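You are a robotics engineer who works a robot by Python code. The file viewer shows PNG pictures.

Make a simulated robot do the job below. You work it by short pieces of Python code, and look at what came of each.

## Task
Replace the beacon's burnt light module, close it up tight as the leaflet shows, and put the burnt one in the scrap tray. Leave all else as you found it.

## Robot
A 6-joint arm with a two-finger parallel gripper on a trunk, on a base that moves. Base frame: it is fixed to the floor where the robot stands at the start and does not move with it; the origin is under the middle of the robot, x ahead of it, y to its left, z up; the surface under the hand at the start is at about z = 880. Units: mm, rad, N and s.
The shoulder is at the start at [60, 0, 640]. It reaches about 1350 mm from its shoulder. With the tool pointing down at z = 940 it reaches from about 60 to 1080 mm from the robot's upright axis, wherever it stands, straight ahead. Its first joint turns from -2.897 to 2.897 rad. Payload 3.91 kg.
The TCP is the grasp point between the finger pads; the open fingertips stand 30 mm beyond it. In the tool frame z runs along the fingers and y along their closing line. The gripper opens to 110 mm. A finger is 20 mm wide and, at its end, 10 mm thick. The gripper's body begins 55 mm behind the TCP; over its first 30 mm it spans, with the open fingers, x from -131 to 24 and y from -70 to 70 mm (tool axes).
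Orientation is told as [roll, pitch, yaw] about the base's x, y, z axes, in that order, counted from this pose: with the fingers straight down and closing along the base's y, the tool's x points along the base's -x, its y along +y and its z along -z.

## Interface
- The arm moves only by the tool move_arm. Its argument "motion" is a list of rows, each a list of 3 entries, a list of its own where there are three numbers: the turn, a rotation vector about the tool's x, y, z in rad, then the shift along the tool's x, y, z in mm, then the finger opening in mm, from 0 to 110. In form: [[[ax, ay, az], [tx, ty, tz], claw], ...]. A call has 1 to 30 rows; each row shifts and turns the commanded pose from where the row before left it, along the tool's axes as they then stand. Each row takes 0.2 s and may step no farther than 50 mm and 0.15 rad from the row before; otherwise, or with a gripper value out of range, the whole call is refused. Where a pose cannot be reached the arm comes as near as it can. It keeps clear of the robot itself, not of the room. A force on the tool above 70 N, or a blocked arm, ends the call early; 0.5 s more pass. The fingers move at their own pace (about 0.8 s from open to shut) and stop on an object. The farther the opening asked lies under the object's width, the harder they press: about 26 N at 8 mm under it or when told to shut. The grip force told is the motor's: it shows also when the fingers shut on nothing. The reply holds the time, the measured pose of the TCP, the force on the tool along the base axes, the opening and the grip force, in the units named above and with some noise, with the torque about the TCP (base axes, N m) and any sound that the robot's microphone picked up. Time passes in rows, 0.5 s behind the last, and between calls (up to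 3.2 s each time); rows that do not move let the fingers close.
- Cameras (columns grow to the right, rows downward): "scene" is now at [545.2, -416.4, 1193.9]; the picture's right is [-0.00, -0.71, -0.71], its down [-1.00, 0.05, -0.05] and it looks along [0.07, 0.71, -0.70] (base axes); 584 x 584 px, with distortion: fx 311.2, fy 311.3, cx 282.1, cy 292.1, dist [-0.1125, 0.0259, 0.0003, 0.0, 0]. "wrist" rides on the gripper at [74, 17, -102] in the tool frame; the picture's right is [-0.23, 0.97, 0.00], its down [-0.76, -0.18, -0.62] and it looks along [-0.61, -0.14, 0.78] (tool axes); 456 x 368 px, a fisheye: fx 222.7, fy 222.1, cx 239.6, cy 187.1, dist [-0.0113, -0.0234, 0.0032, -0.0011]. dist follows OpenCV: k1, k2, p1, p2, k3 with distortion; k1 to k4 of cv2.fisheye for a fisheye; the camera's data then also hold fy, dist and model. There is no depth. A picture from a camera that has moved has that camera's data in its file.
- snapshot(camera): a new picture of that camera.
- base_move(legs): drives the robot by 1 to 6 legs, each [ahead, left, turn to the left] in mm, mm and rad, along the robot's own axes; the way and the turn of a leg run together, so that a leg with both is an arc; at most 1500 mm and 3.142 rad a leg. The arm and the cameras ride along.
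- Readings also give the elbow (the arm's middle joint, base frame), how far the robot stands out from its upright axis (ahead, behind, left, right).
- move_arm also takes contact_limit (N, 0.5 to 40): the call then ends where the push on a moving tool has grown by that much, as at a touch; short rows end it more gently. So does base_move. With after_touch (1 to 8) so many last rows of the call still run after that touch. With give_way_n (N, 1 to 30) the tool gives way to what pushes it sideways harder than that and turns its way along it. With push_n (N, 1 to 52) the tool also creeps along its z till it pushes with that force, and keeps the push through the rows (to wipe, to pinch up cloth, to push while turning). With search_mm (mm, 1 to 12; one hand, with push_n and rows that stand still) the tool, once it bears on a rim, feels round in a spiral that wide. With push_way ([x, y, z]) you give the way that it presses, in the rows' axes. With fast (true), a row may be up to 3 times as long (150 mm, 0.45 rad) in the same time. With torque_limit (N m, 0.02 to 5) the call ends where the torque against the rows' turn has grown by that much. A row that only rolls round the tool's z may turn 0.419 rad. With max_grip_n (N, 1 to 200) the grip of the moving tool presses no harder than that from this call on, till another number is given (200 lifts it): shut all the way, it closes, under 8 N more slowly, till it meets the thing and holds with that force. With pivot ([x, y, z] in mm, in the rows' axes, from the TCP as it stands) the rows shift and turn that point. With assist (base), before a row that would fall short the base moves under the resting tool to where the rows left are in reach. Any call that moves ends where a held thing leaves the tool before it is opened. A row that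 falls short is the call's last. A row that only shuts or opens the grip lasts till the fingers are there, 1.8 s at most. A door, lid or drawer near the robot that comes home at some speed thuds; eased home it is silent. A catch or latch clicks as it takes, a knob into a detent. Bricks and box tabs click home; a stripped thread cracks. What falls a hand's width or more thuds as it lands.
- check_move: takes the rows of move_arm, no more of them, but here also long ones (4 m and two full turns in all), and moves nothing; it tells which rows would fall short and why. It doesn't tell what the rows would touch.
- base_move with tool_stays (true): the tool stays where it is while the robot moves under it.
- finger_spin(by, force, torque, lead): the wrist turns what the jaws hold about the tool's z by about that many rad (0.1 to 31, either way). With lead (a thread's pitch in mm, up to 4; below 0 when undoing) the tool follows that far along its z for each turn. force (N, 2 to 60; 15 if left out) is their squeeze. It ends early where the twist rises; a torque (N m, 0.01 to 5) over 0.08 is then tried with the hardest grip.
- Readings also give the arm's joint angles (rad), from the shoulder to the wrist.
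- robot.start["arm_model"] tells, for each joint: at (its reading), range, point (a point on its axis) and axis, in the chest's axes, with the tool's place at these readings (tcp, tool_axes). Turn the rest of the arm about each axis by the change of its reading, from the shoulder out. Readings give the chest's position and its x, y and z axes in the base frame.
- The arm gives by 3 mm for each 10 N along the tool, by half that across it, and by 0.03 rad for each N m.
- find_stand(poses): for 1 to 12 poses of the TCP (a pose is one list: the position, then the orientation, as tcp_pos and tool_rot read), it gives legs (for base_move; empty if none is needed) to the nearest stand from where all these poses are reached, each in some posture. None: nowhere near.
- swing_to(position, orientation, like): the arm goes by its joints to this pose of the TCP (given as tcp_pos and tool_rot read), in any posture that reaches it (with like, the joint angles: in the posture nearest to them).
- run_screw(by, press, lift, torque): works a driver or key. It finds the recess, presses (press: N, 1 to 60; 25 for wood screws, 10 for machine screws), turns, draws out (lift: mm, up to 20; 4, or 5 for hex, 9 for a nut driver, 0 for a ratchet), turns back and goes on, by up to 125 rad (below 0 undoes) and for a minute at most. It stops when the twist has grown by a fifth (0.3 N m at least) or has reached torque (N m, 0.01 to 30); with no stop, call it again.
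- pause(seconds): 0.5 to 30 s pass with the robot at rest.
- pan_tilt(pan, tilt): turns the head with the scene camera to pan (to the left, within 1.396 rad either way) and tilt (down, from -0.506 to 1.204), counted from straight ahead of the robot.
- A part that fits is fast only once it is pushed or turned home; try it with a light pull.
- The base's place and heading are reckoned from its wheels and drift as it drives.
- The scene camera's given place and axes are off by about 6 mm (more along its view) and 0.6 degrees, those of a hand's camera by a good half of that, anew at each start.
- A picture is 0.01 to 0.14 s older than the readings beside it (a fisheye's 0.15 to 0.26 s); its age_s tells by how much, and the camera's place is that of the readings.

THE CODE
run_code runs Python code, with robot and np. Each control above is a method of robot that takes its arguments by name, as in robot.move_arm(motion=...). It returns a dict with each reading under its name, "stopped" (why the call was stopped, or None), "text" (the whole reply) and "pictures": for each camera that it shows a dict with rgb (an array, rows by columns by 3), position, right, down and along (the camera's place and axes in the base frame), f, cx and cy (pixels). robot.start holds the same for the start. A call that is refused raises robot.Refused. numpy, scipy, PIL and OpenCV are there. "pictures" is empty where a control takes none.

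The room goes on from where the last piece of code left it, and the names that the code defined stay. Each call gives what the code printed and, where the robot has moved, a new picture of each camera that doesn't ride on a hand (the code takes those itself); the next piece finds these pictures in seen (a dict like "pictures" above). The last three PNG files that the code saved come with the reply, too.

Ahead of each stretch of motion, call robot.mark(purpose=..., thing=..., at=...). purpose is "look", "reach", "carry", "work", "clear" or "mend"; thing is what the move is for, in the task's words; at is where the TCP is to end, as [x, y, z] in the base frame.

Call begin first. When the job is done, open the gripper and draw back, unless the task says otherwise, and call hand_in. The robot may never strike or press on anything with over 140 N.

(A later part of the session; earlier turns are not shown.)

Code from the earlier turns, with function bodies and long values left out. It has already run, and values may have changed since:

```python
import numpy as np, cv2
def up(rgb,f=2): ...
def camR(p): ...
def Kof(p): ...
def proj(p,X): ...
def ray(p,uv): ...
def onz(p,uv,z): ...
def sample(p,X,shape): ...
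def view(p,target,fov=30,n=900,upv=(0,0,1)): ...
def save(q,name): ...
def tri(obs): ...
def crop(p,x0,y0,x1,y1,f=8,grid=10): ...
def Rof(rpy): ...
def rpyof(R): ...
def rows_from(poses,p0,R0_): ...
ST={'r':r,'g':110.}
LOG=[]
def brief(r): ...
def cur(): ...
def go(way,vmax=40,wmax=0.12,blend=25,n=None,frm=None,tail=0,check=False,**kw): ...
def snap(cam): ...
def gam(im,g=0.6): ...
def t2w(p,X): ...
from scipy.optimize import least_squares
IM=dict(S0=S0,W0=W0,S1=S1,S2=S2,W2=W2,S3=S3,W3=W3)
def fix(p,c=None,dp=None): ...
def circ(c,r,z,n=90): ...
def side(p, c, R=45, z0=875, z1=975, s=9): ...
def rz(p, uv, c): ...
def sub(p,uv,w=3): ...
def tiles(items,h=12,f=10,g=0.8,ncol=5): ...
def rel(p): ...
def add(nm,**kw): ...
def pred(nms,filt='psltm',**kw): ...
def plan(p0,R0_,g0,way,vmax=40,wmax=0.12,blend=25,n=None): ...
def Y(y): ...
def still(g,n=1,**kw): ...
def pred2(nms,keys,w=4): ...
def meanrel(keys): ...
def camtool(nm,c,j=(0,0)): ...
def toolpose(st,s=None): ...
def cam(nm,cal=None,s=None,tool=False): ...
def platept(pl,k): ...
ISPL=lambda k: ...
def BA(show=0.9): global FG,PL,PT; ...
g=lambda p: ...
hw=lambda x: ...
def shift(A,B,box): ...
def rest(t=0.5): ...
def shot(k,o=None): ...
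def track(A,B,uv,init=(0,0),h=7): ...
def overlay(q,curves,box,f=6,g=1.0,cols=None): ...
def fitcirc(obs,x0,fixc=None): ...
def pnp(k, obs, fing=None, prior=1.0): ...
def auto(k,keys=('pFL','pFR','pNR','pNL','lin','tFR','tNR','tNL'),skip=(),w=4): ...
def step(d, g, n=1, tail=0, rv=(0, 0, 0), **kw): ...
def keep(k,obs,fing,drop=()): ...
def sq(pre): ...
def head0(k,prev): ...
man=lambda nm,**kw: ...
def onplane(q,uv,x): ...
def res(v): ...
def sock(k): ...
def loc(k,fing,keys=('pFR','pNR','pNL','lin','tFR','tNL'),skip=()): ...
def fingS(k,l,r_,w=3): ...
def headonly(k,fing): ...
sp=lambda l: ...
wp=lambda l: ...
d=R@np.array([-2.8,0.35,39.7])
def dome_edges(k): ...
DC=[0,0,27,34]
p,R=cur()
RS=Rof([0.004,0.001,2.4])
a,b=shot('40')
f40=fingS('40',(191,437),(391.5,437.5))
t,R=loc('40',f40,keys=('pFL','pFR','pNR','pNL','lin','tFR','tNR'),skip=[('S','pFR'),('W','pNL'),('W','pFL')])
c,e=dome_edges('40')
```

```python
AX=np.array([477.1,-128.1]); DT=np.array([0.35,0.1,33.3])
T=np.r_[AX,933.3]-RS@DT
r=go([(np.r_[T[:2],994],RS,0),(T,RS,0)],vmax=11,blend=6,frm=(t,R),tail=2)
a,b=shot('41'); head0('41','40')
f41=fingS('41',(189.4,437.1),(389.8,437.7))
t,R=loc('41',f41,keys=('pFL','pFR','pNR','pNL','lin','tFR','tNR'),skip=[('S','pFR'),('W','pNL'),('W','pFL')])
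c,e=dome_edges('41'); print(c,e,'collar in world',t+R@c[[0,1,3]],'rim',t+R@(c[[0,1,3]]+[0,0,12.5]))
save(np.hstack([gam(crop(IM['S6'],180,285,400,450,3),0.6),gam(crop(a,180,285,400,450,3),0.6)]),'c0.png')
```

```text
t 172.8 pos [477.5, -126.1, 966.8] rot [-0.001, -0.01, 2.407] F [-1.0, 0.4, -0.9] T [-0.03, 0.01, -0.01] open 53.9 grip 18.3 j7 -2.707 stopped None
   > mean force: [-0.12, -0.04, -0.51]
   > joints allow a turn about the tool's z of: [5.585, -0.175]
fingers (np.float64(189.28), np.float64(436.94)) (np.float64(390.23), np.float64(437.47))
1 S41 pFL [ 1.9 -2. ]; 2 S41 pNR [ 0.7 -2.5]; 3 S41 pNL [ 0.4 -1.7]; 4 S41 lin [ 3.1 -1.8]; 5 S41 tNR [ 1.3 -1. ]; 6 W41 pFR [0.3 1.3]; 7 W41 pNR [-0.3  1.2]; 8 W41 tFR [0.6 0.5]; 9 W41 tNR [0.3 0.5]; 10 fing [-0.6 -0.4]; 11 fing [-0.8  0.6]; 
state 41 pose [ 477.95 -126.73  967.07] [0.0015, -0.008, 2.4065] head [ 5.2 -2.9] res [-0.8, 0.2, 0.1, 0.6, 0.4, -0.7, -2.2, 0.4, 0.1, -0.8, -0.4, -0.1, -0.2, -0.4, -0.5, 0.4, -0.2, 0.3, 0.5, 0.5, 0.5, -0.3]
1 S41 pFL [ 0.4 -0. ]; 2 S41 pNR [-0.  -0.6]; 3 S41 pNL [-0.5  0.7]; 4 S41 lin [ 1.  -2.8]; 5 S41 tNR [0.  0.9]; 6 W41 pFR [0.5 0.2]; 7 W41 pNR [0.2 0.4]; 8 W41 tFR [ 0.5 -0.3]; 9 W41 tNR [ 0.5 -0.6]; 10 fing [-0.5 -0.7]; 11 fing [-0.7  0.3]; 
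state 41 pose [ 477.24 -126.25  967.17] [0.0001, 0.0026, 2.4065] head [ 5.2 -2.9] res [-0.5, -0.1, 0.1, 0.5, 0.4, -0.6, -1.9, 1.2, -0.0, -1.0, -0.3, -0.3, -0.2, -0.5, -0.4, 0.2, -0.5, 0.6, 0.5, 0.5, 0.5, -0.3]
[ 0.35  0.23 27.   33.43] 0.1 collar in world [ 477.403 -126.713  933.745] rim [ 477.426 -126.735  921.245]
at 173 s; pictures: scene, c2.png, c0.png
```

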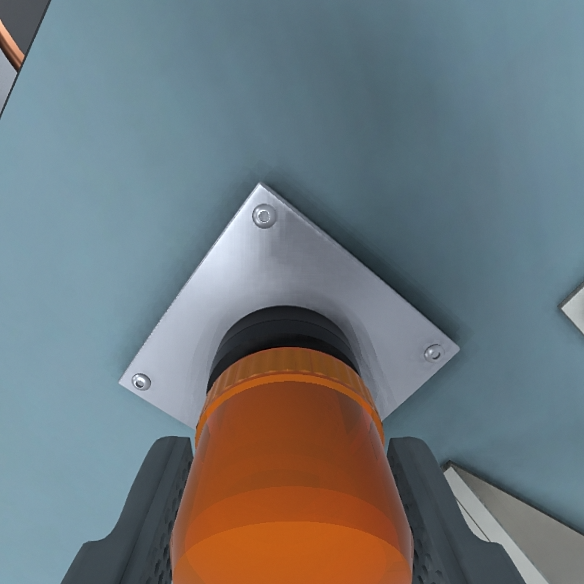

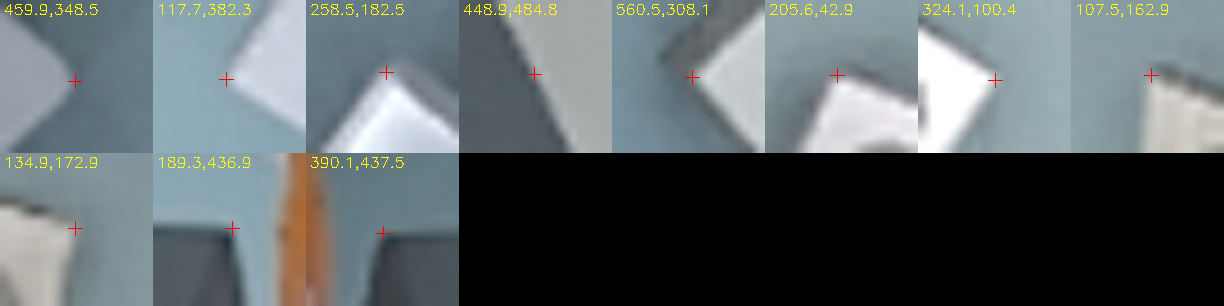

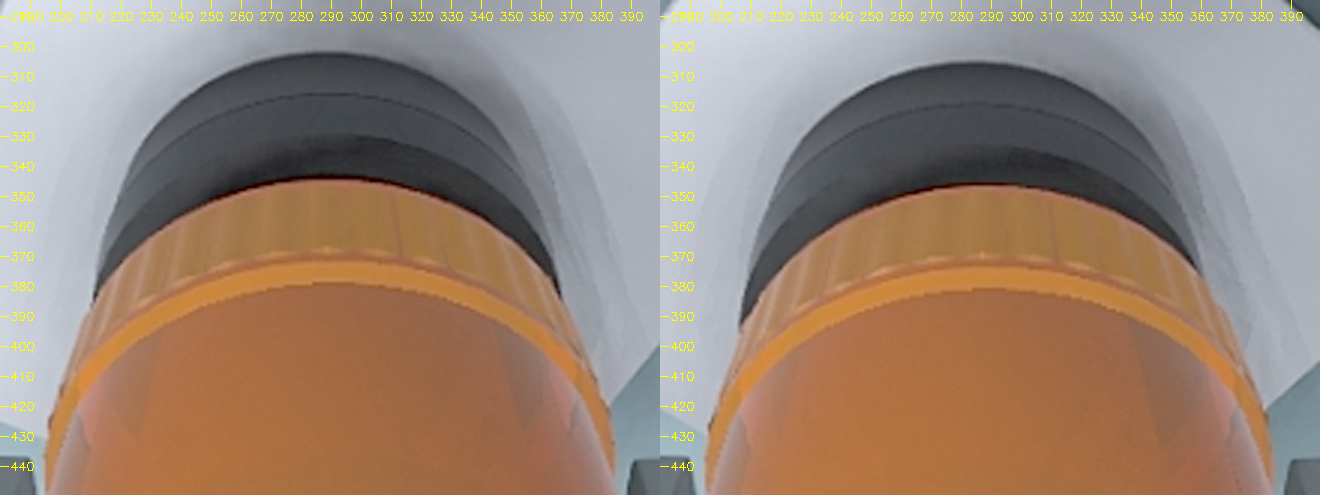

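```python
KW=dict(keys=('pFL','pFR','pNR','pNL','tFR','tNR'),skip=[('S','pFR'),('W','pNL'),('W','pFL')])
t,R=loc('41',f41,**KW)
rim=t+R@(DT+[0,0,12.5]); print('rim',rim)
d=(AX-rim[:2])*0.75
robot.mark(purpose='work',thing='beacon dome (screw on tight)',at=[477.1,-128.1,957])
ds=[[d[0],d[1],-1.0]]+[[0,0,-1.3]]*6+[[0,0,0]]*2
r=robot.move_arm(motion=[[[0,0,0],(R.T@np.array(x)).tolist(),0.] for x in ds],contact_limit=4); ST['r']=r; brief(r)
a,b=shot('42'); head0('42','41')
t,R=loc('42',[('S42',)+f[1:] for f in f41],**KW)
c,e=dome_edges('42'); print(c,e,'collar in world',t+R@c[[0,1,3]],'rim',t+R@(c[[0,1,3]]+[0,0,12.5]))
save(gam(crop(a,180,285,400,450,5),0.6),'c0.png')
```

```text
1 S41 pFL [ 0.9 -0.1]; 2 S41 pNR [-0.2 -0.5]; 3 S41 pNL [-0.3  0.7]; 4 S41 tNR [-0.1  0.9]; 5 W41 pFR [0.2 0.2]; 6 W41 pNR [0.3 0.4]; 7 W41 tFR [ 0.4 -0.3]; 8 W41 tNR [ 0.2 -0.4]; 9 fing [-0.5 -0.7]; 10 fing [-0.7  0.3]; 
state 41 pose [ 477.96 -126.53  967.12] [0.0024, -0.0065, 2.4077] head [ 5.4 -2.9] res [-1.1, 0.4, -0.1, 0.3, 0.3, -0.7, -0.1, -0.4, -0.1, -0.2, -0.2, -0.4, -0.6, 0.3, -0.2, 0.3, 0.4, 0.6, 0.4, -0.2]
1 S41 pFL [ 0.7 -0.3]; 2 S41 pNR [ 0.2 -0.3]; 3 S41 pNL [-0.4  0.6]; 4 S41 tNR [0.2 0.5]; 5 W41 pFR [0.2 0.3]; 6 W41 pNR [0.1 0.4]; 7 W41 tFR [ 0.6 -0.2]; 8 W41 tNR [ 0.6 -0.5]; 9 fing [-0.4 -0.8]; 10 fing [-0.6  0.3]; 
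state 41 pose [ 478.02 -126.44  967.16] [0.003, -0.0064, 2.4078] head [ 5.3 -3. ] res [-0.7, 0.4, -0.1, 0.2, 0.3, -0.6, -0.2, -0.4, -0.1, -0.4, -0.1, -0.4, -0.6, 0.2, -0.6, 0.6, 0.4, 0.6, 0.4, -0.2]
rim [ 477.898 -126.659  921.363]
t 174.4 pos [478.8, -128.6, 962.3] rot [0.001, -0.012, 2.409] F [-0.9, -1.7, -0.2] T [0.04, 0.02, 0.03] open 53.9 grip 18.1 j7 -2.709 stopped stopped in row 5: the force on the tool changed by as much as was asked; the commanded pose now lies on the row's line, as far along as the tool got
   > joints allow a turn about the tool's z of: [5.585, -0.175]
   > stopped in row 5: the force on the tool changed by as much as was asked; the commanded pose now lies on the row's line, as far along as the tool got
1 S42 pFL [1.  1.5]; 2 S42 pNR [2.1 1.1]; 3 S42 pNL [0.6 4.2]; 4 S42 tNR [0.2 2.2]; 5 W42 pFR [-0.8 -1.2]; 6 W42 pNR [-0.6 -1.3]; 7 W42 tFR [-0.3 -1. ]; 8 W42 tNR [-0.4 -0.6]; 9 fing [-0.3 -0.8]; 10 fing [-0.7  0.3]; 
state 42 pose [ 477.75 -127.85  962.69] [0.0044, -0.0105, 2.4075] head [ 5.4 -2.8] res [-0.9, 0.4, -0.0, 0.3, 0.2, -0.7, -0.1, -0.2, -0.2, -0.0, -0.2, -0.3, -0.4, 0.5, -0.3, 0.1, 0.4, 0.5, 0.4, -0.3]
1 S42 pFL [ 0.7 -0.2]; 2 S42 pNR [-0.  -0.4]; 3 S42 pNL [-0.4  0.8]; 4 S42 tNR [0.2 0.2]; 5 W42 pFR [0.2 0.1]; 6 W42 pNR [0.1 0.2]; 7 W42 tFR [ 0.4 -0.5]; 8 W42 tNR [ 0.4 -0.2]; 9 fing [-0.2 -0.7]; 10 fing [-0.7  0.4]; 
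state 42 pose [ 477.79 -127.77  962.72] [0.005, -0.0104, 2.4074] head [ 5.4 -2.9] res [-0.8, 0.3, 0.0, 0.3, 0.2, -0.7, -0.2, -0.1, -0.1, -0.1, -0.1, -0.3, -0.4, 0.5, -0.4, 0.2, 0.4, 0.5, 0.4, -0.3]
[ 0.02  0.17 27.   33.68] 0.1 collar in world [ 477.324 -127.803  929.041] rim [ 477.186 -127.763  916.542]
at 174 s; pictures: scene, c2.png, c0.png
```

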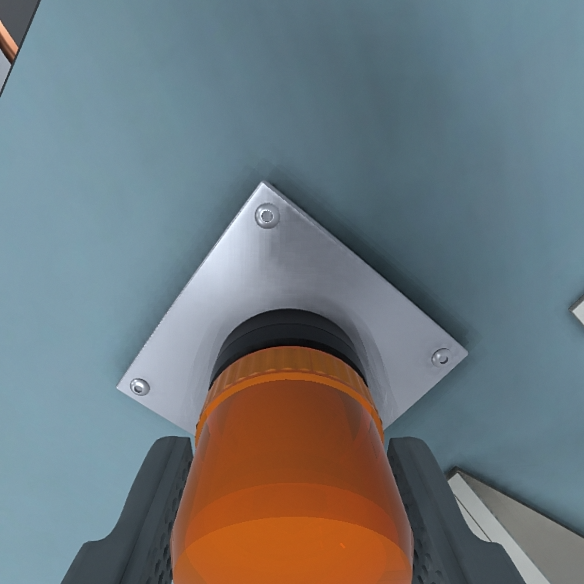

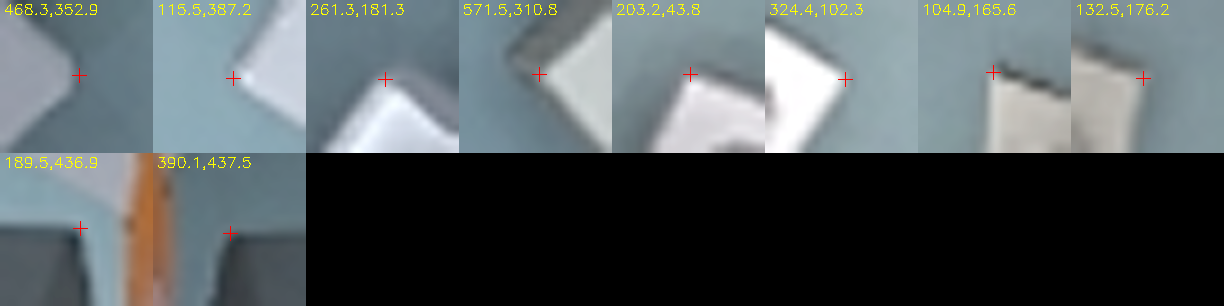

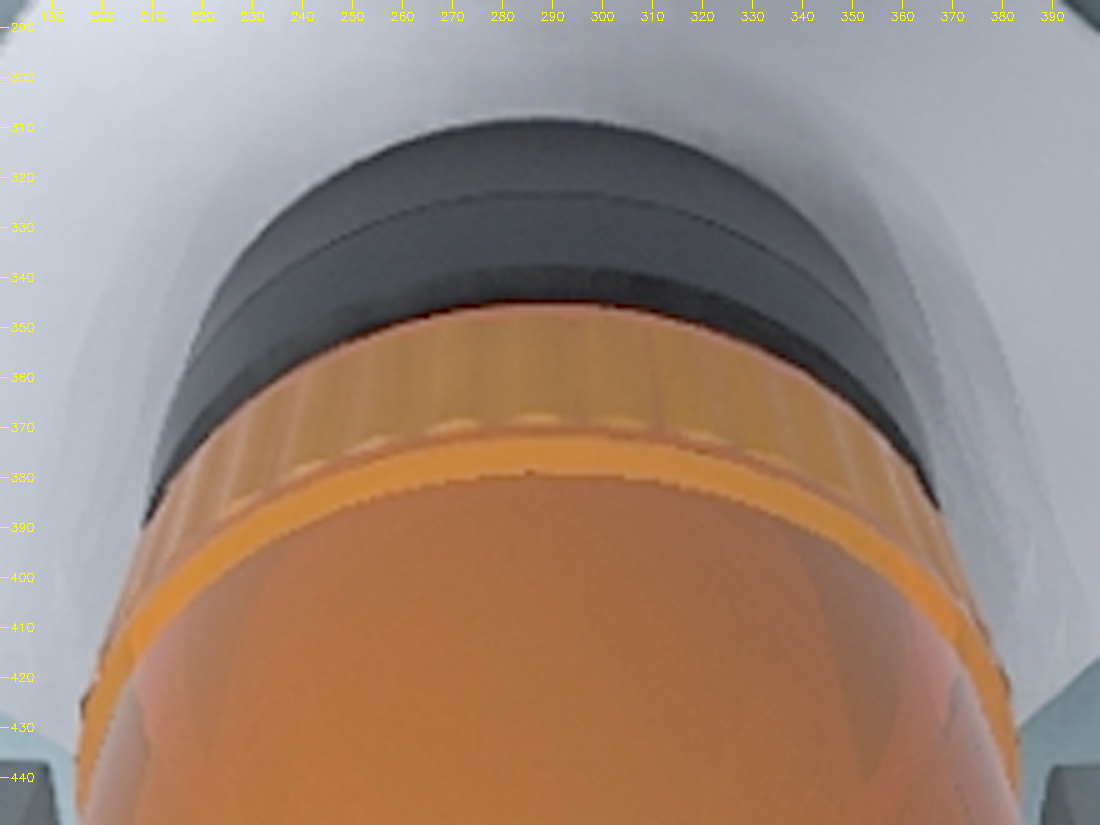

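```python
def roll_rows(total,g,per=0.36,dz=0.0):
    n=int(np.ceil(abs(total)/per))+1; k=np.arange(n)+0.5; v=np.minimum(1,np.minimum(k,n-k)/1.0); v=v/v.sum()
    return [[[0,0,float(total*x)],[0,0,float(dz*x)],float(g)] for x in v]
rows=roll_rows(5.0,0,per=0.28); print(len(rows),robot.check_move(motion=rows)['text'])
r=robot.move_arm(motion=rows,push_n=5,torque_limit=0.35); ST['r']=r; LOG.append(r); brief(r)
a,b=shot('43'); head0('43','42')
save(gam(crop(a,180,285,400,450,5),0.6),'c0.png'); up(b['rgb'],2).save('c1.png')
```

```text
19 every row is in reach
t 178.7 pos [477.3, -128.2, 961.4] rot [-0.001, 0.0, -2.591] F [-5.9, 2.0, 5.4] T [-0.22, -0.08, 0.02] open 53.9 grip 17.6 j7 2.292 stopped None
   > joints allow a turn about the tool's z of: [0.698, -5.236]
at 179 s; pictures: scene, c0.png, c1.png
```

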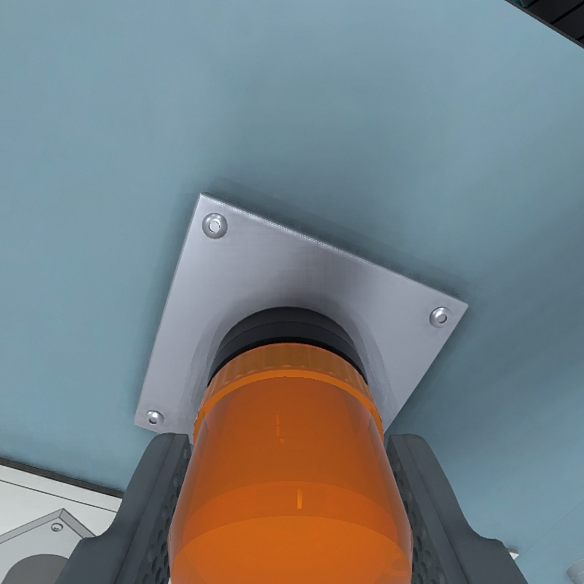

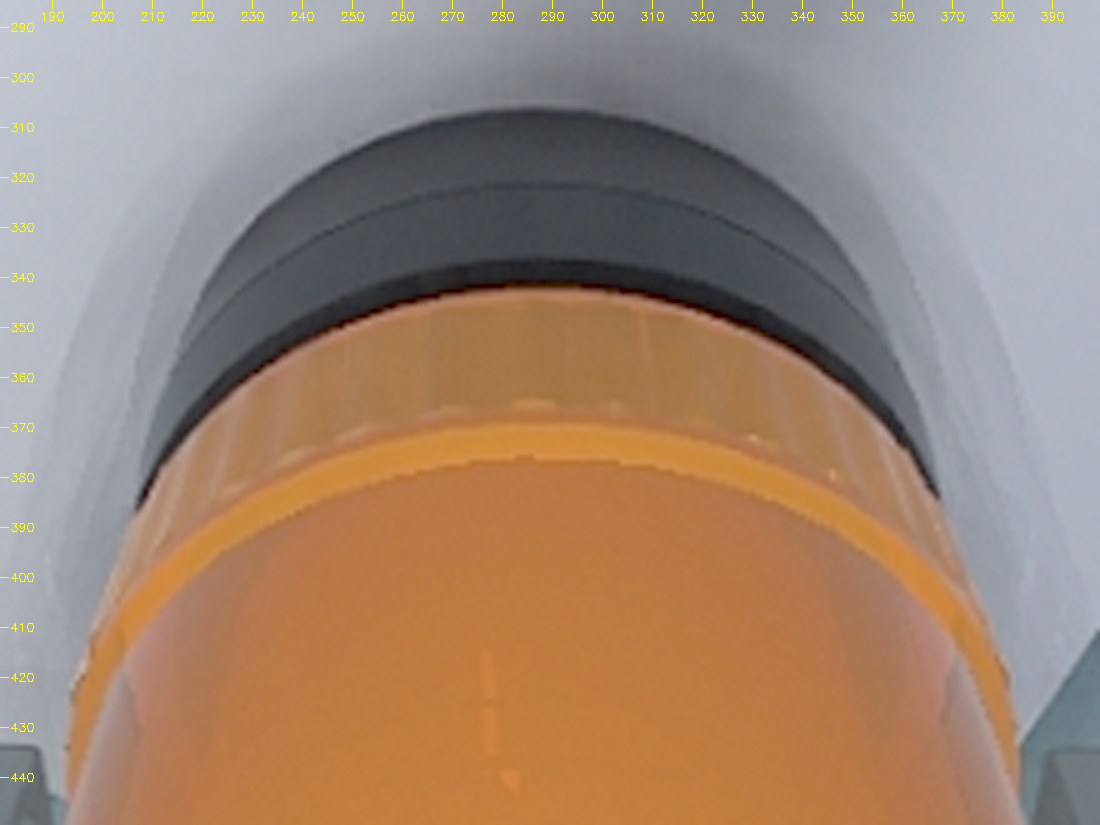

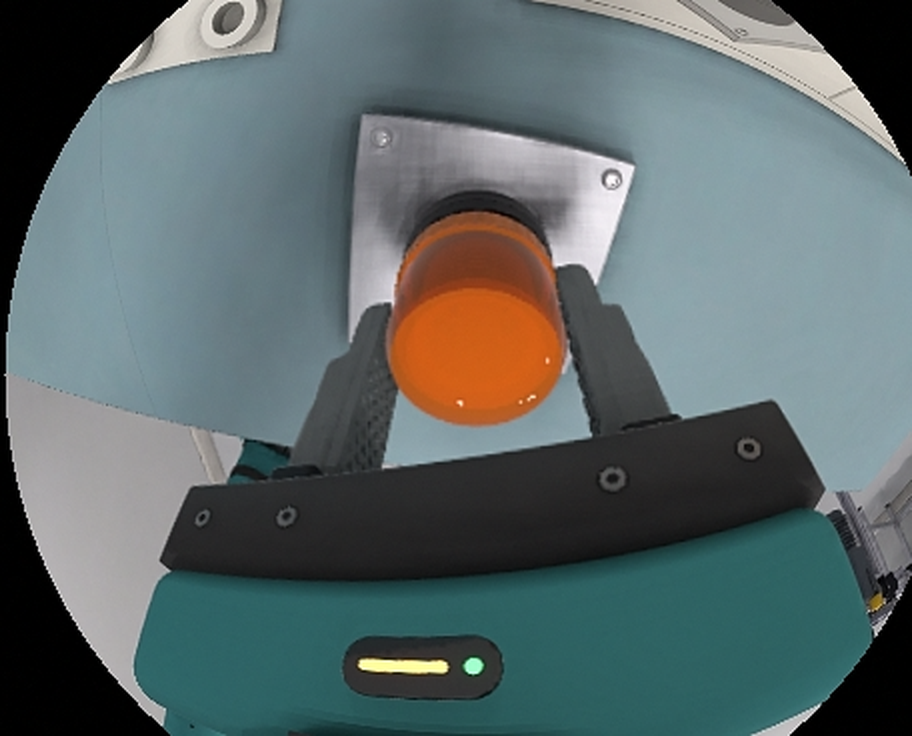

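```python
def gap(k,fl,fr,**kw):
    f=fingS(k,fl,fr); t,R=loc(k,f,**kw); c,e=dome_edges(k); X=t+R@c[[0,1,3]]; print('collar in tool',c,e,'in world',X); return t,R,X
KN=dict(keys=('pFL','pFR','pNR','pNL','tFR'),skip=[('S','pFL'),('W','pNR'),('W','pNL')])
t,R,X=gap('43',(188.7,433.6),(389.5,434.2),keys=('pFL','pFR','pNR','pNL','tFR'),skip=[('S','pFL'),('W','pNR'),('W','pNL')])
```

```text
fingers (np.float64(187.21), np.float64(433.64)) (np.float64(389.27), np.float64(434.31))
1 S43 pFR [-1.3 -2.6]; 2 S43 pNR [-0.3 -3.9]; 3 S43 pNL [ 0.5 -2.4]; 4 W43 pFL [ 2.1 -2.6]; 5 W43 pFR [0.4 2.5]; 6 fing [-2.4 -4. ]; 7 fing [-0. -0.]; 
state 43 pose [ 477.39 -128.85  960.98] [-0.0053, 0.0066, -2.5842] head [7.9 2.2] res [-0.4, -0.2, 0.1, -0.3, -0.4, 0.4, -1.8, 2.5, -0.2, -1.6, 0.5, 0.7, 0.4, -0.5]
1 S43 pFR [0.5 0.3]; 2 S43 pNR [-0.3  0.2]; 3 S43 pNL [ 0.2 -0.3]; 4 W43 pFL [ 1.9 -2.5]; 5 W43 pFR [1.  1.6]; 6 fing [-0.9 -0.9]; 7 fing [-0.  0.]; 
state 43 pose [ 477.36 -128.75  960.92] [-0.006, 0.0062, -2.5841] head [7.6 2.2] res [-0.8, -0.2, 0.1, -0.2, -0.3, 0.4, -1.8, 2.4, -0.8, -1.6, 0.6, 0.7, 0.5, -0.5]
collar in tool [ 0.08  0.16 27.   33.57] 0.1 in world [ 477.579 -128.563  927.355]
at 179 s; pictures: c2.png
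```

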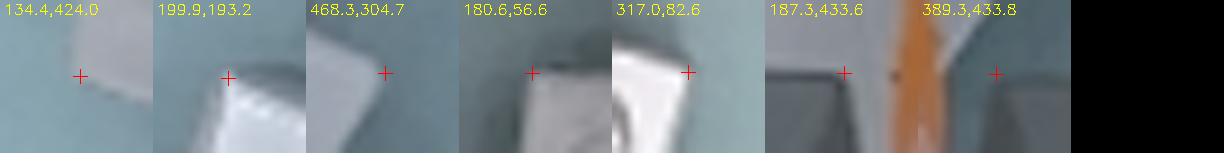

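```python
def regrip(back,d=(0,0,0),gn=20):
    p,R=cur()
    rows=[[[0,0,0],(R.T@np.array(d,float)).tolist(),66.],[[0,0,0],[0,0,0],66.]]+roll_rows(-back,66,per=0.40)
    r=robot.move_arm(motion=rows); ST['r']=r; brief(r)
    r=robot.move_arm(motion=[[[0,0,0],[0,0,0],0.]],max_grip_n=gn); ST['r']=r; ST['g']=0; brief(r)
regrip(5.0,(-0.4,0.1,1.2))
a,b=shot('44'); head0('44','42'); t,R,X=gap('44',(189.4,437.1),(389.8,437.7),**KW)
```

```text
t 182.5 pos [477.8, -128.1, 959.9] rot [-0.001, -0.008, 2.407] F [-0.4, -0.4, 0.8] T [0.01, -0.03, 0.02] open 65.7 grip 0.1 j7 -2.707 stopped None
   > joints allow a turn about the tool's z of: [5.585, -0.175]
t 183.4 pos [477.0, -128.1, 961.1] rot [0.001, -0.007, 2.407] F [-0.9, -2.3, 1.2] T [-0.03, -0.05, 0.04] open 54.6 grip 18.1 j7 -2.707 stopped None
   > mean force: [-0.2, -0.85, 0.15]
   > joints allow a turn about the tool's z of: [5.585, -0.175]
fingers (np.float64(188.33), np.float64(436.97)) (np.float64(391.21), np.float64(437.43))
1 S44 pFL [ 1.7 -2.9]; 2 S44 pNR [-2.1 -2.3]; 3 S44 pNL [-2.4 -3.9]; 4 S44 tNR [ 2.1 -2.6]; 5 W44 pFR [1.  1.7]; 6 W44 pNR [0.8 1.8]; 7 W44 tFR [1.2 1. ]; 8 W44 tNR [1.  1.5]; 9 fing [ 0.1 -0.5]; 10 fing [-0.8  0.4]; 
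state 44 pose [ 478.25 -128.43  960.54] [0.0029, -0.0027, 2.4052] head [ 5.5 -2.8] res [-1.0, 0.5, 0.1, 0.3, 0.3, -0.6, -0.1, -0.3, -0.1, -0.1, -0.1, -0.2, -0.6, 0.6, -0.2, 0.1, 0.3, 0.5, 0.4, -0.3]
1 S44 pFL [ 0.7 -0.5]; 2 S44 pNR [ 0.  -0.2]; 3 S44 pNL [-0.6  0.7]; 4 W44 pFR [0.2 0.2]; 5 W44 pNR [0.  0.2]; 6 W44 tFR [ 0.4 -0.5]; 7 W44 tNR [ 0.3 -0.3]; 8 fing [ 0.1 -0.5]; 9 fing [-0.8  0.4]; 
state 44 pose [ 478.27 -128.52  960.71] [0.0019, -0.0037, 2.4044] head [ 5.6 -2.9] res [-1.1, 0.1, 0.0, 0.3, 0.3, -0.6, -0.2, -0.2, -0.0, -0.3, -0.3, 0.4, -0.1, 0.1, 0.2, 0.5, 0.3, -0.3]
collar in tool [-1.07  0.14 27.   32.68] 0.09 in world [ 477.248 -127.865  928.032]
at 183 s; pictures: scene, c2.png
```

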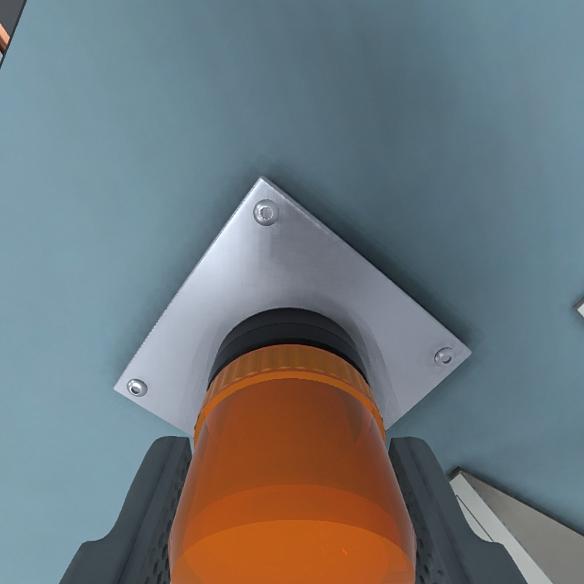

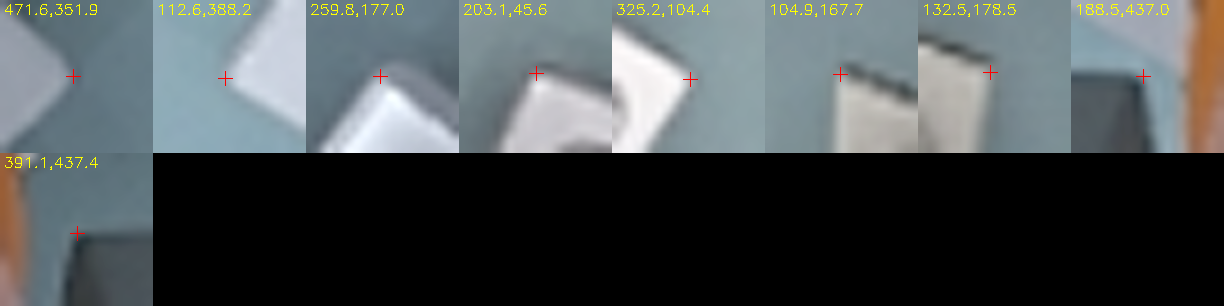

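```python
def stroke(total=5.0,piv=None,tl=0.35,per=0.33,push=4):
    rows=roll_rows(total,0,per=per); kw=dict(push_n=push,torque_limit=tl)
    try:
        r=robot.move_arm(motion=rows,pivot=piv,**kw) if piv is not None else robot.move_arm(motion=rows,**kw)
    except robot.Refused as e:
        print('refused:',e); r=robot.move_arm(motion=rows,**kw)
    ST['r']=r; LOG.append(r); brief(r); return r
r=stroke(5.0,[-0.7,0.1,0])
a,b=shot('45'); head0('45','43')
save(gam(crop(a,180,285,400,450,5),0.6),'c0.png')
```

```text
t 187.8 pos [478.1, -128.2, 959.6] rot [-0.001, 0.003, -2.594] F [1.0, -0.8, 3.3] T [-0.24, -0.19, 0.04] open 54.6 grip 17.9 j7 2.295 stopped None
   > joints allow a turn about the tool's z of: [0.698, -5.236]
at 188 s; pictures: scene, c0.png
```

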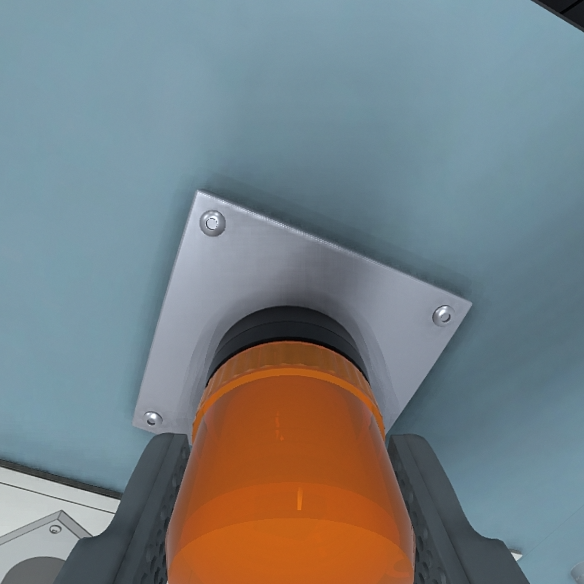

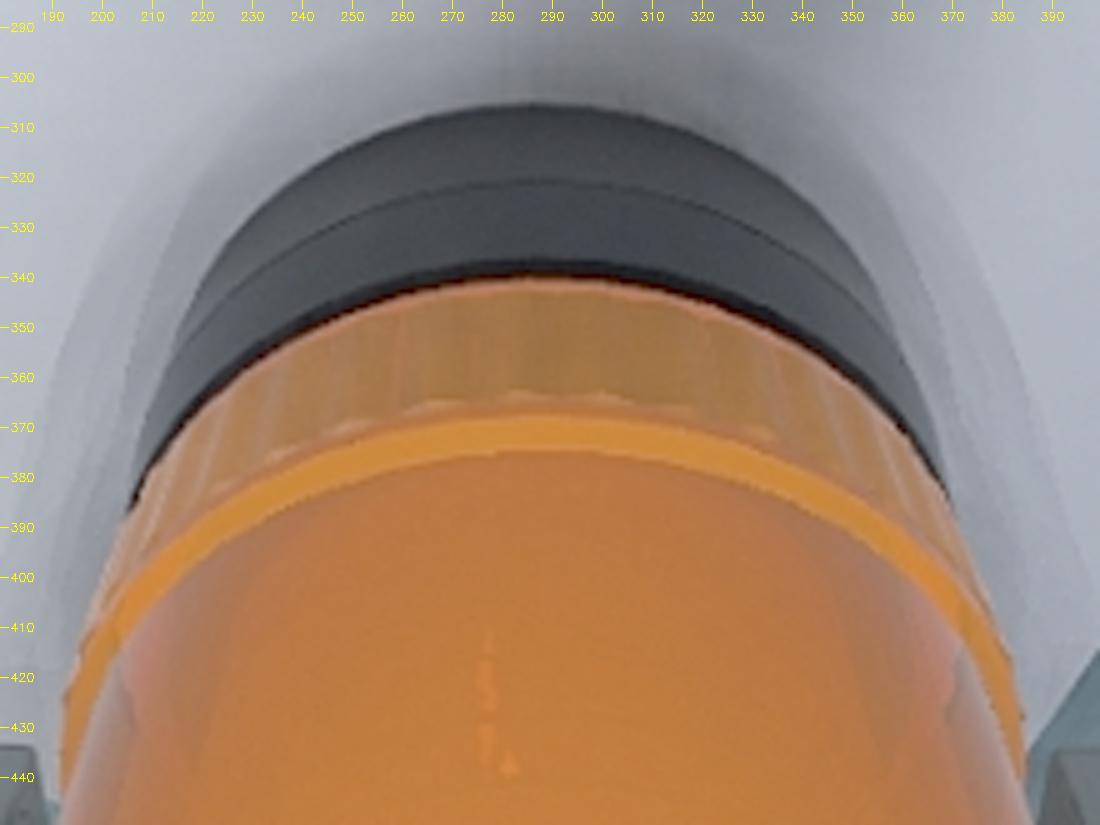

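```python
p,R=cur(); regrip(5.0,R@np.array([-0.7,0.1,0])+[0,0,1.2])
a,b=shot('46'); head0('46','44'); t,R,X=gap('46',(188.4,437.0),(391,437.5),**KW)
c,_=dome_edges('46')
r=stroke(5.0,[c[0]*0.7,c[1]*0.5,0],per=0.3)
a,b=shot('47'); head0('47','43')
save(gam(crop(a,180,285,400,450,5),0.6),'c0.png')
```

```text
t 191.5 pos [478.3, -127.9, 959.8] rot [0.0, -0.007, 2.406] F [0.2, -0.4, -0.4] T [-0.01, -0.03, 0.03] open 65.4 grip 0.2 j7 -2.707 stopped None
   > joints allow a turn about the tool's z of: [5.585, -0.175]
t 192.4 pos [476.2, -128.0, 959.5] rot [0.0, -0.007, 2.406] F [0.0, -1.3, -0.5] T [0.03, 0.03, 0.01] open 54.8 grip 18.5 j7 -2.709 stopped None
   > mean force: [0.02, -0.54, 0.08]
   > joints allow a turn about the tool's z of: [5.585, -0.175]
fingers (np.float64(187.6), np.float64(436.88)) (np.float64(391.36), np.float64(437.74))
1 S46 pFL [ 0.9 -2.3]; 2 S46 pNR [-2.4 -3.1]; 3 S46 pNL [-2.5 -3.8]; 4 W46 pFR [1.7 1.3]; 5 W46 pNR [1.3 1.8]; 6 W46 tFR [0.8 0.5]; 7 W46 tNR [0.7 0.7]; 8 fing [-0.3 -0.7]; 9 fing [-0.9  0.5]; 
state 46 pose [ 477.6  -128.12  959.3 ] [0.0021, -0.0038, 2.4076] head [ 6.  -2.8] res [-1.5, 0.2, -0.1, 0.3, 0.4, -0.5, -0.2, -0.1, -0.4, -0.3, -0.2, 0.5, 0.1, 0.3, 0.3, 0.6, 0.3, -0.6]
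1 S46 pFL [ 1.2 -0.3]; 2 S46 pNR [ 0.1 -0.3]; 3 S46 pNL [-0.5  0.5]; 4 W46 pFR [0.2 0.1]; 5 W46 pNR [0.3 0.2]; 6 W46 tFR [ 0.2 -0.5]; 7 W46 tNR [-0.2 -0.7]; 8 fing [-0.1 -0.7]; 9 fing [-0.7  0.6]; 
state 46 pose [ 477.59 -128.12  959.39] [0.0018, -0.0041, 2.4076] head [ 6.1 -2.8] res [-1.4, 0.2, -0.1, 0.3, 0.5, -0.4, -0.2, -0.2, -0.3, -0.3, -0.1, 0.4, 0.2, 0.6, 0.3, 0.5, 0.3, -0.6]
collar in tool [-0.38  0.01 27.   32.59] 0.1 in world [ 477.161 -127.827  926.801]
t 196.7 pos [477.4, -128.2, 958.7] rot [0.0, 0.006, -2.596] F [1.3, 1.1, 3.9] T [-0.18, -0.18, 0.04] open 54.8 grip 18.5 j7 2.293 stopped None
   > joints allow a turn about the tool's z of: [0.698, -5.236]
at 197 s; pictures: scene, c2.png, c0.png
```

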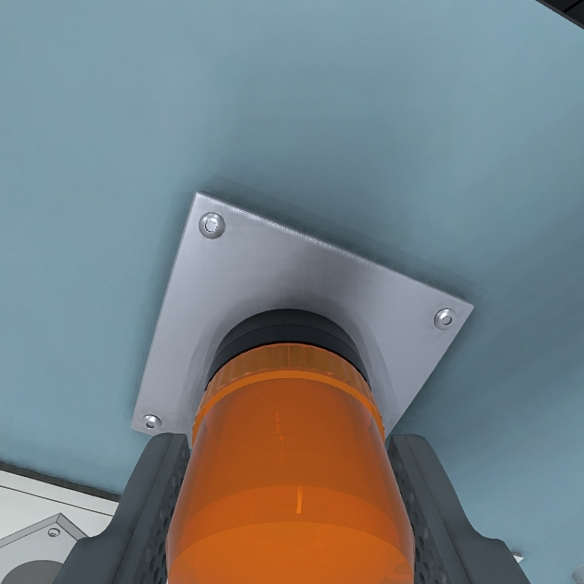

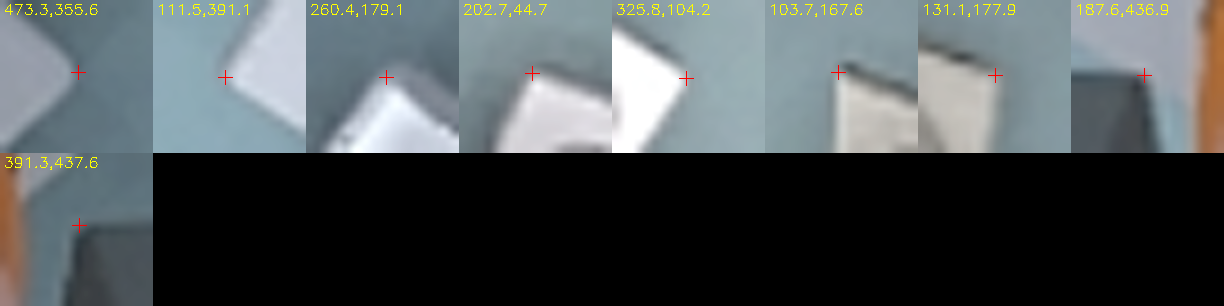

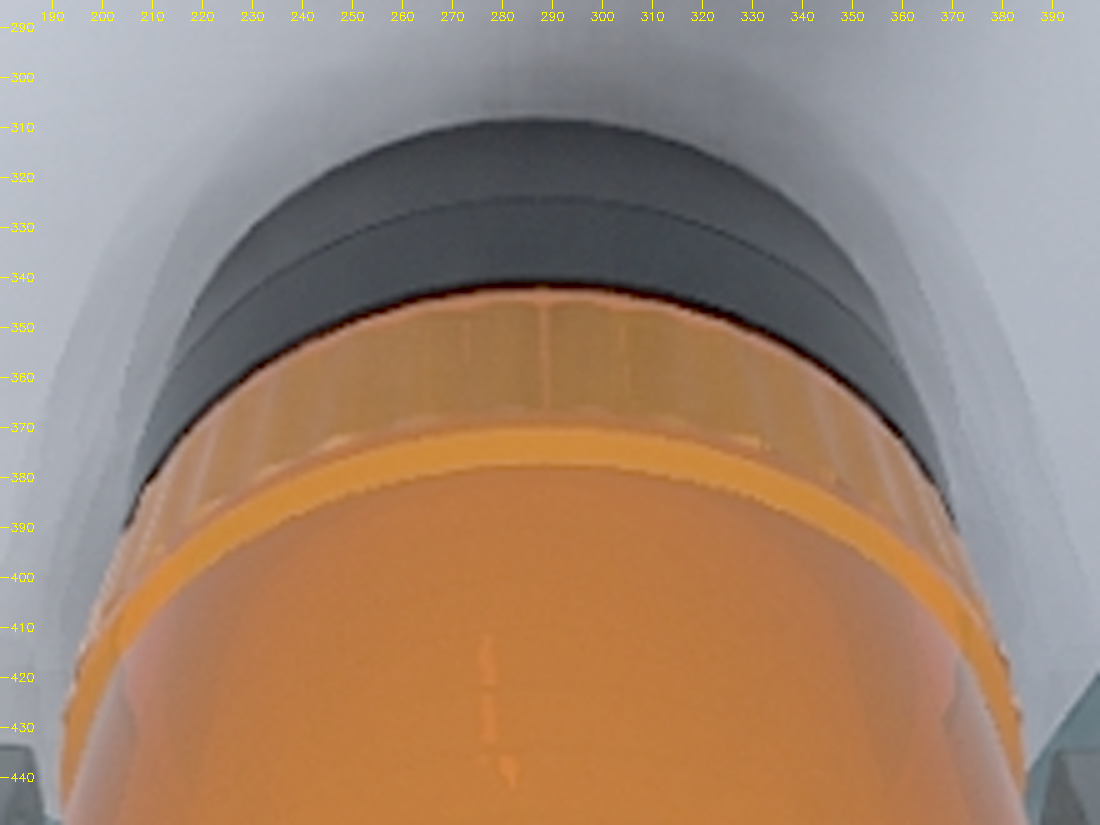

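```python
p,R=cur(); regrip(5.0,R@np.array([-0.25,0.0,0])+[0,0,1.3],gn=14)
a,b=shot('48'); head0('48','46'); t,R,X=gap('48',(188.0,437.0),(391.3,437.6),**KW)
c,_=dome_edges('48')
r=stroke(5.3,[c[0]*0.7,c[1]*0.5,0],per=0.2,tl=0.15,push=3)
a,b=shot('49'); head0('49','43')
save(gam(crop(a,180,285,400,450,5),0.6),'c0.png')
```

```text
t 200.5 pos [477.2, -127.4, 958.1] rot [-0.005, -0.008, 2.407] F [0.1, -0.5, 0.2] T [0.0, -0.01, 0.01] open 65.9 grip 0.0 j7 -2.709 stopped None
   > joints allow a turn about the tool's z of: [5.585, -0.175]
t 201.3 pos [477.5, -128.3, 958.3] rot [-0.003, -0.01, 2.407] F [-1.7, -2.2, 0.0] T [0.0, -0.04, -0.02] open 55.1 grip 12.4 j7 -2.709 stopped None
   > mean force: [-1.2, -1.27, -0.07]
   > joints allow a turn about the tool's z of: [5.585, -0.175]
fingers (np.float64(187.47), np.float64(436.66)) (np.float64(389.05), np.float64(436.09))
1 S48 pFL [1.6 2.4]; 2 S48 pNR [0.5 1.4]; 3 S48 pNL [-0.5  3.5]; 4 W48 pFR [-0.3 -0.8]; 5 W48 pNR [ 0.2 -0.7]; 6 W48 tFR [-0.7 -0.5]; 7 W48 tNR [-1.6 -0.6]; 8 fing [ 0.3 -0.9]; 9 fing [-2.6 -1.4]; 
state 48 pose [ 476.52 -127.43  957.91] [0.0015, -0.0072, 2.4075] head [ 7.9 -1.6] res [-1.5, 0.2, -0.3, 0.2, 0.4, -0.8, -0.5, -0.4, -0.6, -0.4, -0.4, 0.3, 0.5, 0.4, 0.2, 0.2, 0.6, 0.0]
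1 S48 pFL [ 1.4 -0.3]; 2 S48 pNR [ 0.3 -0.2]; 3 S48 pNL [-0.7  0.8]; 4 W48 pFR [0.6 0.5]; 5 W48 pNR [0.6 0.4]; 6 W48 tFR [ 0.5 -0.3]; 7 W48 tNR [ 0.3 -0.5]; 8 fing [ 1.4 -0.2]; 9 fing [-1.5 -0.5]; 
state 48 pose [ 476.63 -127.41  958.01] [0.0011, -0.0079, 2.4067] head [ 7.7 -1.7] res [-1.6, 0.0, -0.3, 0.2, 0.4, -0.7, -0.5, -0.5, -0.5, -0.4, -0.3, 0.3, -0.1, 0.5, 0.3, 0.3, 0.7, 0.1]
collar in tool [ 0.69  0.03 27.   32.32] 0.09 in world [ 476.902 -127.75   925.69 ]
t 206.0 pos [477.6, -129.1, 956.6] rot [0.0, 0.006, -1.243] F [-0.5, -2.7, 0.7] T [-0.01, -0.06, -0.17] open 54.3 grip 12.4 j7 0.941 stopped stopped in row 21: the torque grew by the amount asked; the commanded pose is now the measured one
   > joints allow a turn about the tool's z of: [1.92, -3.84]
   > stopped in row 21: the torque grew by the amount asked; the commanded pose is now the measured one
at 206 s; pictures: scene, c2.png, c0.png
```

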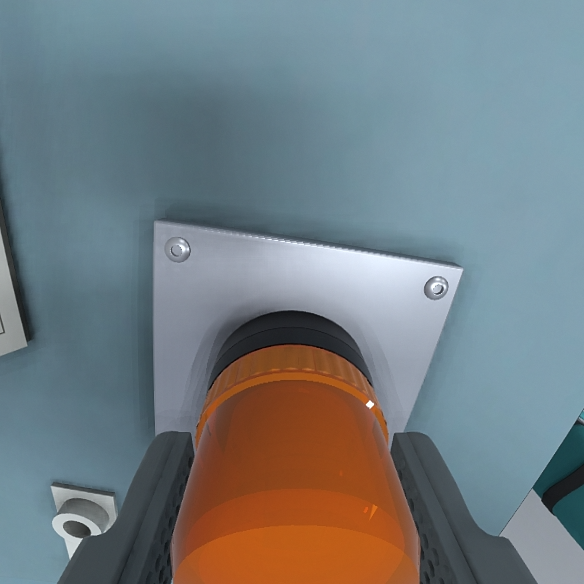

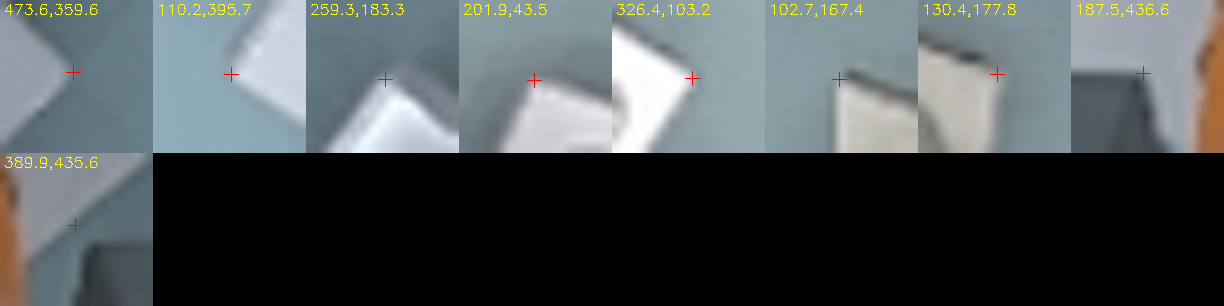

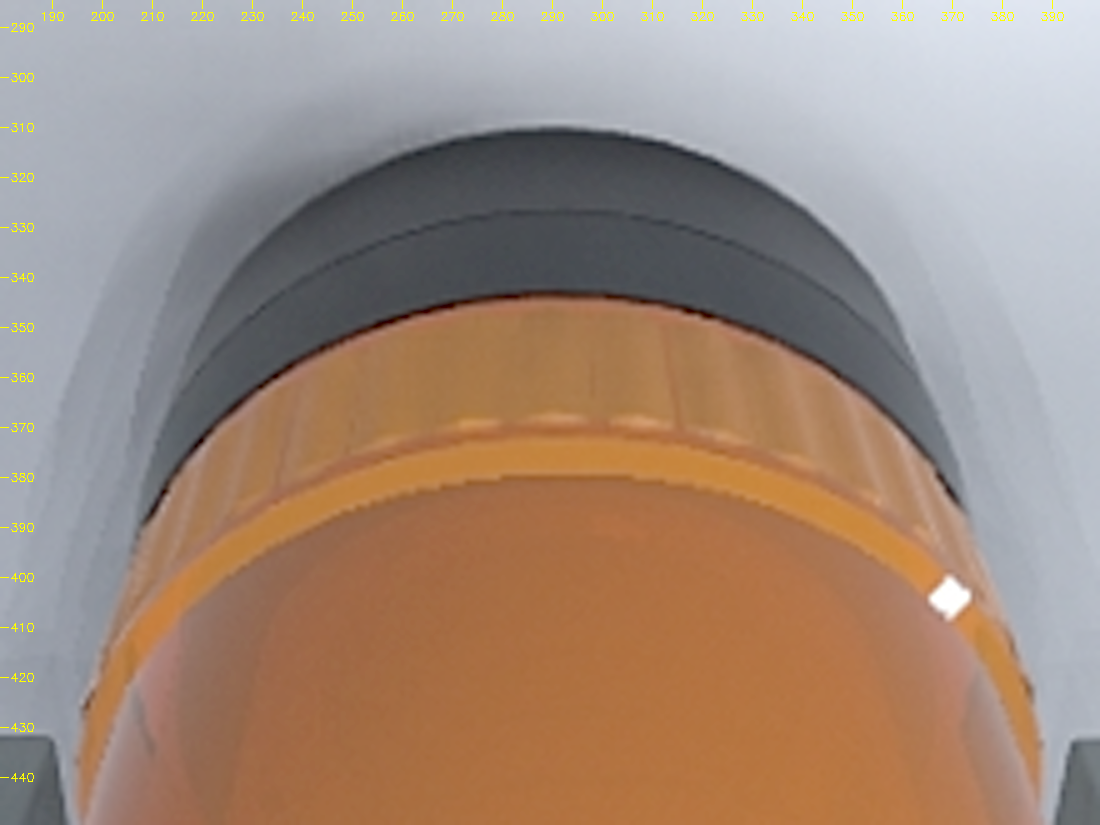

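```python
still(0,n=1,max_grip_n=26)
y0=ST['r']['tool_rot'][2]
rows=[[[0,0,0.025],[0,0,0],0.]]*24
r=robot.move_arm(motion=rows,torque_limit=0.7); ST['r']=r; LOG.append(r); brief(r); print('turned',y0-r['tool_rot'][2])
a,b=shot('50'); head0('50','43')
save(np.vstack([gam(crop(IM['S49'],190,300,400,410,5),0.6),gam(crop(a,190,300,400,410,5),0.6)]),'c0.png')
```

```text
t 206.5 pos [477.6, -129.1, 956.6] rot [0.002, 0.008, -1.238] F [1.2, -2.2, 0.6] T [0.01, -0.04, 0.0] open 54.3 grip 25.0 j7 0.934 stopped None
   > mean force: [0.83, -1.66, 0.48]
   > joints allow a turn about the tool's z of: [1.92, -3.84]
t 210.1 pos [477.4, -128.6, 956.8] rot [-0.003, 0.008, -1.579] F [1.1, 2.5, 0.3] T [0.01, -0.02, -0.29] open 54.1 grip 25.2 j7 1.276 stopped stopped in row 16: the torque grew by the amount asked; the commanded pose is now the measured one
   > joints allow a turn about the tool's z of: [1.745, -4.189]
   > stopped in row 16: the torque grew by the amount asked; the commanded pose is now the measured one
turned 0.34099999999999997
at 210 s; pictures: scene, c0.png
```

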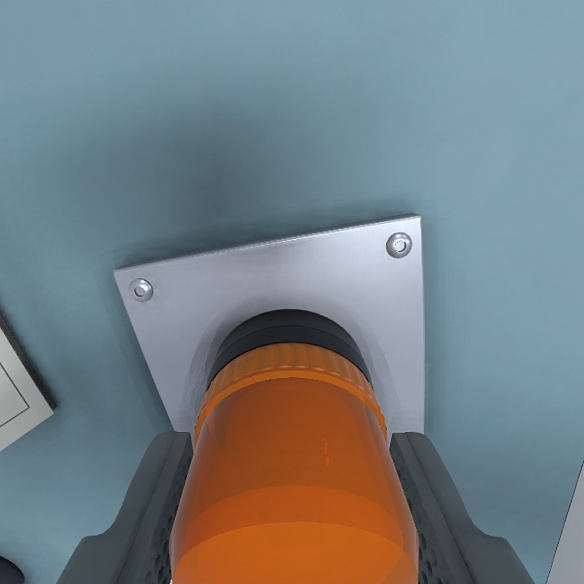

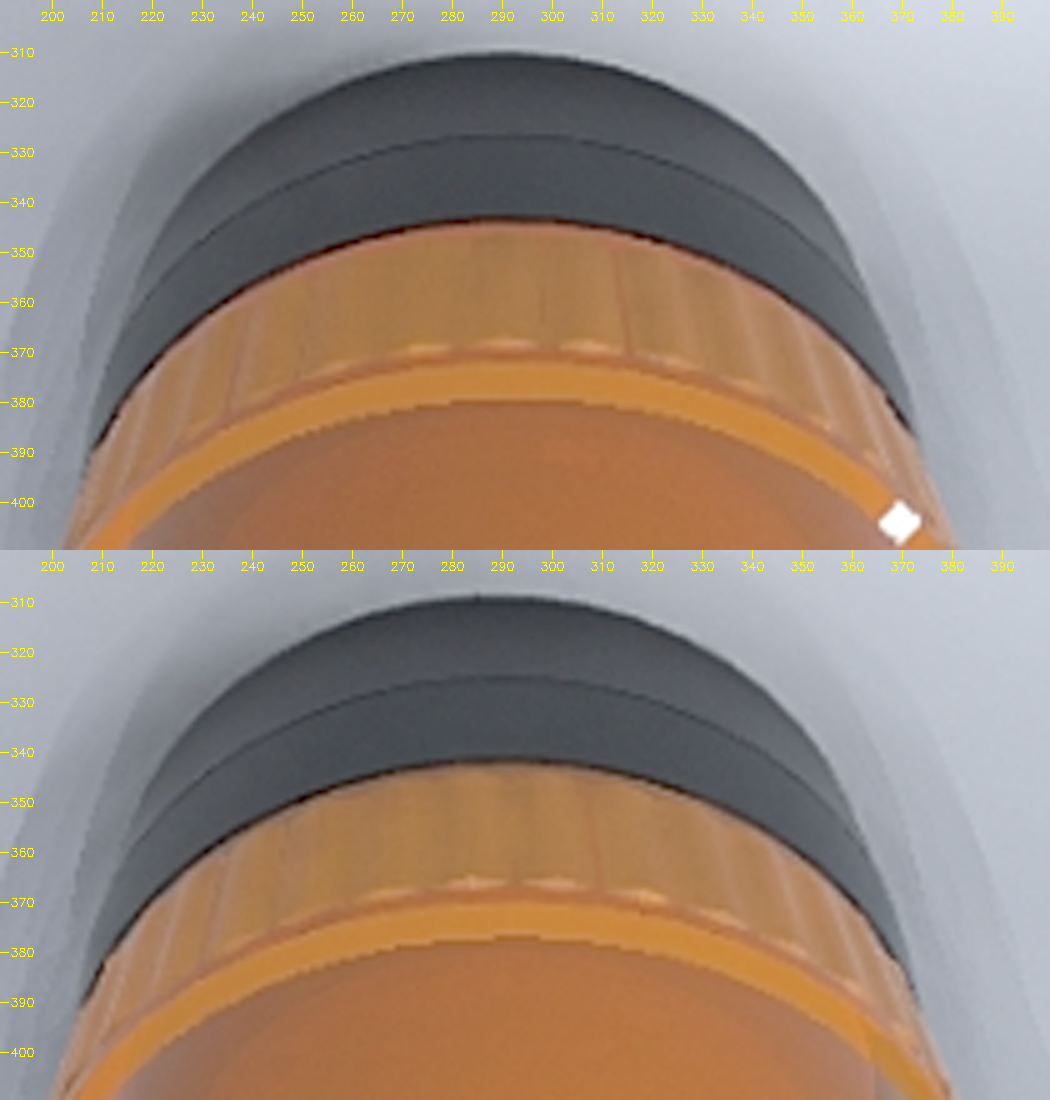

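```python
y0=ST['r']['tool_rot'][2]
rows=[[[0,0,0.025],[0,0,0],0.]]*4+[[[0,0,0],[0,0,0],0.]]*1
r=robot.move_arm(motion=rows); ST['r']=r; LOG.append(r); brief(r); print('turned',y0-r['tool_rot'][2])
a,b=shot('51'); head0('51','43')
save(np.vstack([gam(crop(IM['S4'],190,300,400,390,5),0.6),gam(crop(IM['S50'],190,300,400,390,5),0.6),gam(crop(a,190,300,400,390,5),0.6)]),'c0.png')
```

```text
t 211.4 pos [477.3, -129.1, 956.9] rot [-0.003, 0.008, -1.642] F [-1.0, -0.3, 0.4] T [0.02, -0.01, 0.9] open 54.7 grip 26.0 j7 1.337 stopped None
   > joints allow a turn about the tool's z of: [1.571, -4.363]
turned 0.06299999999999994
at 211 s; pictures: scene, c0.png
```

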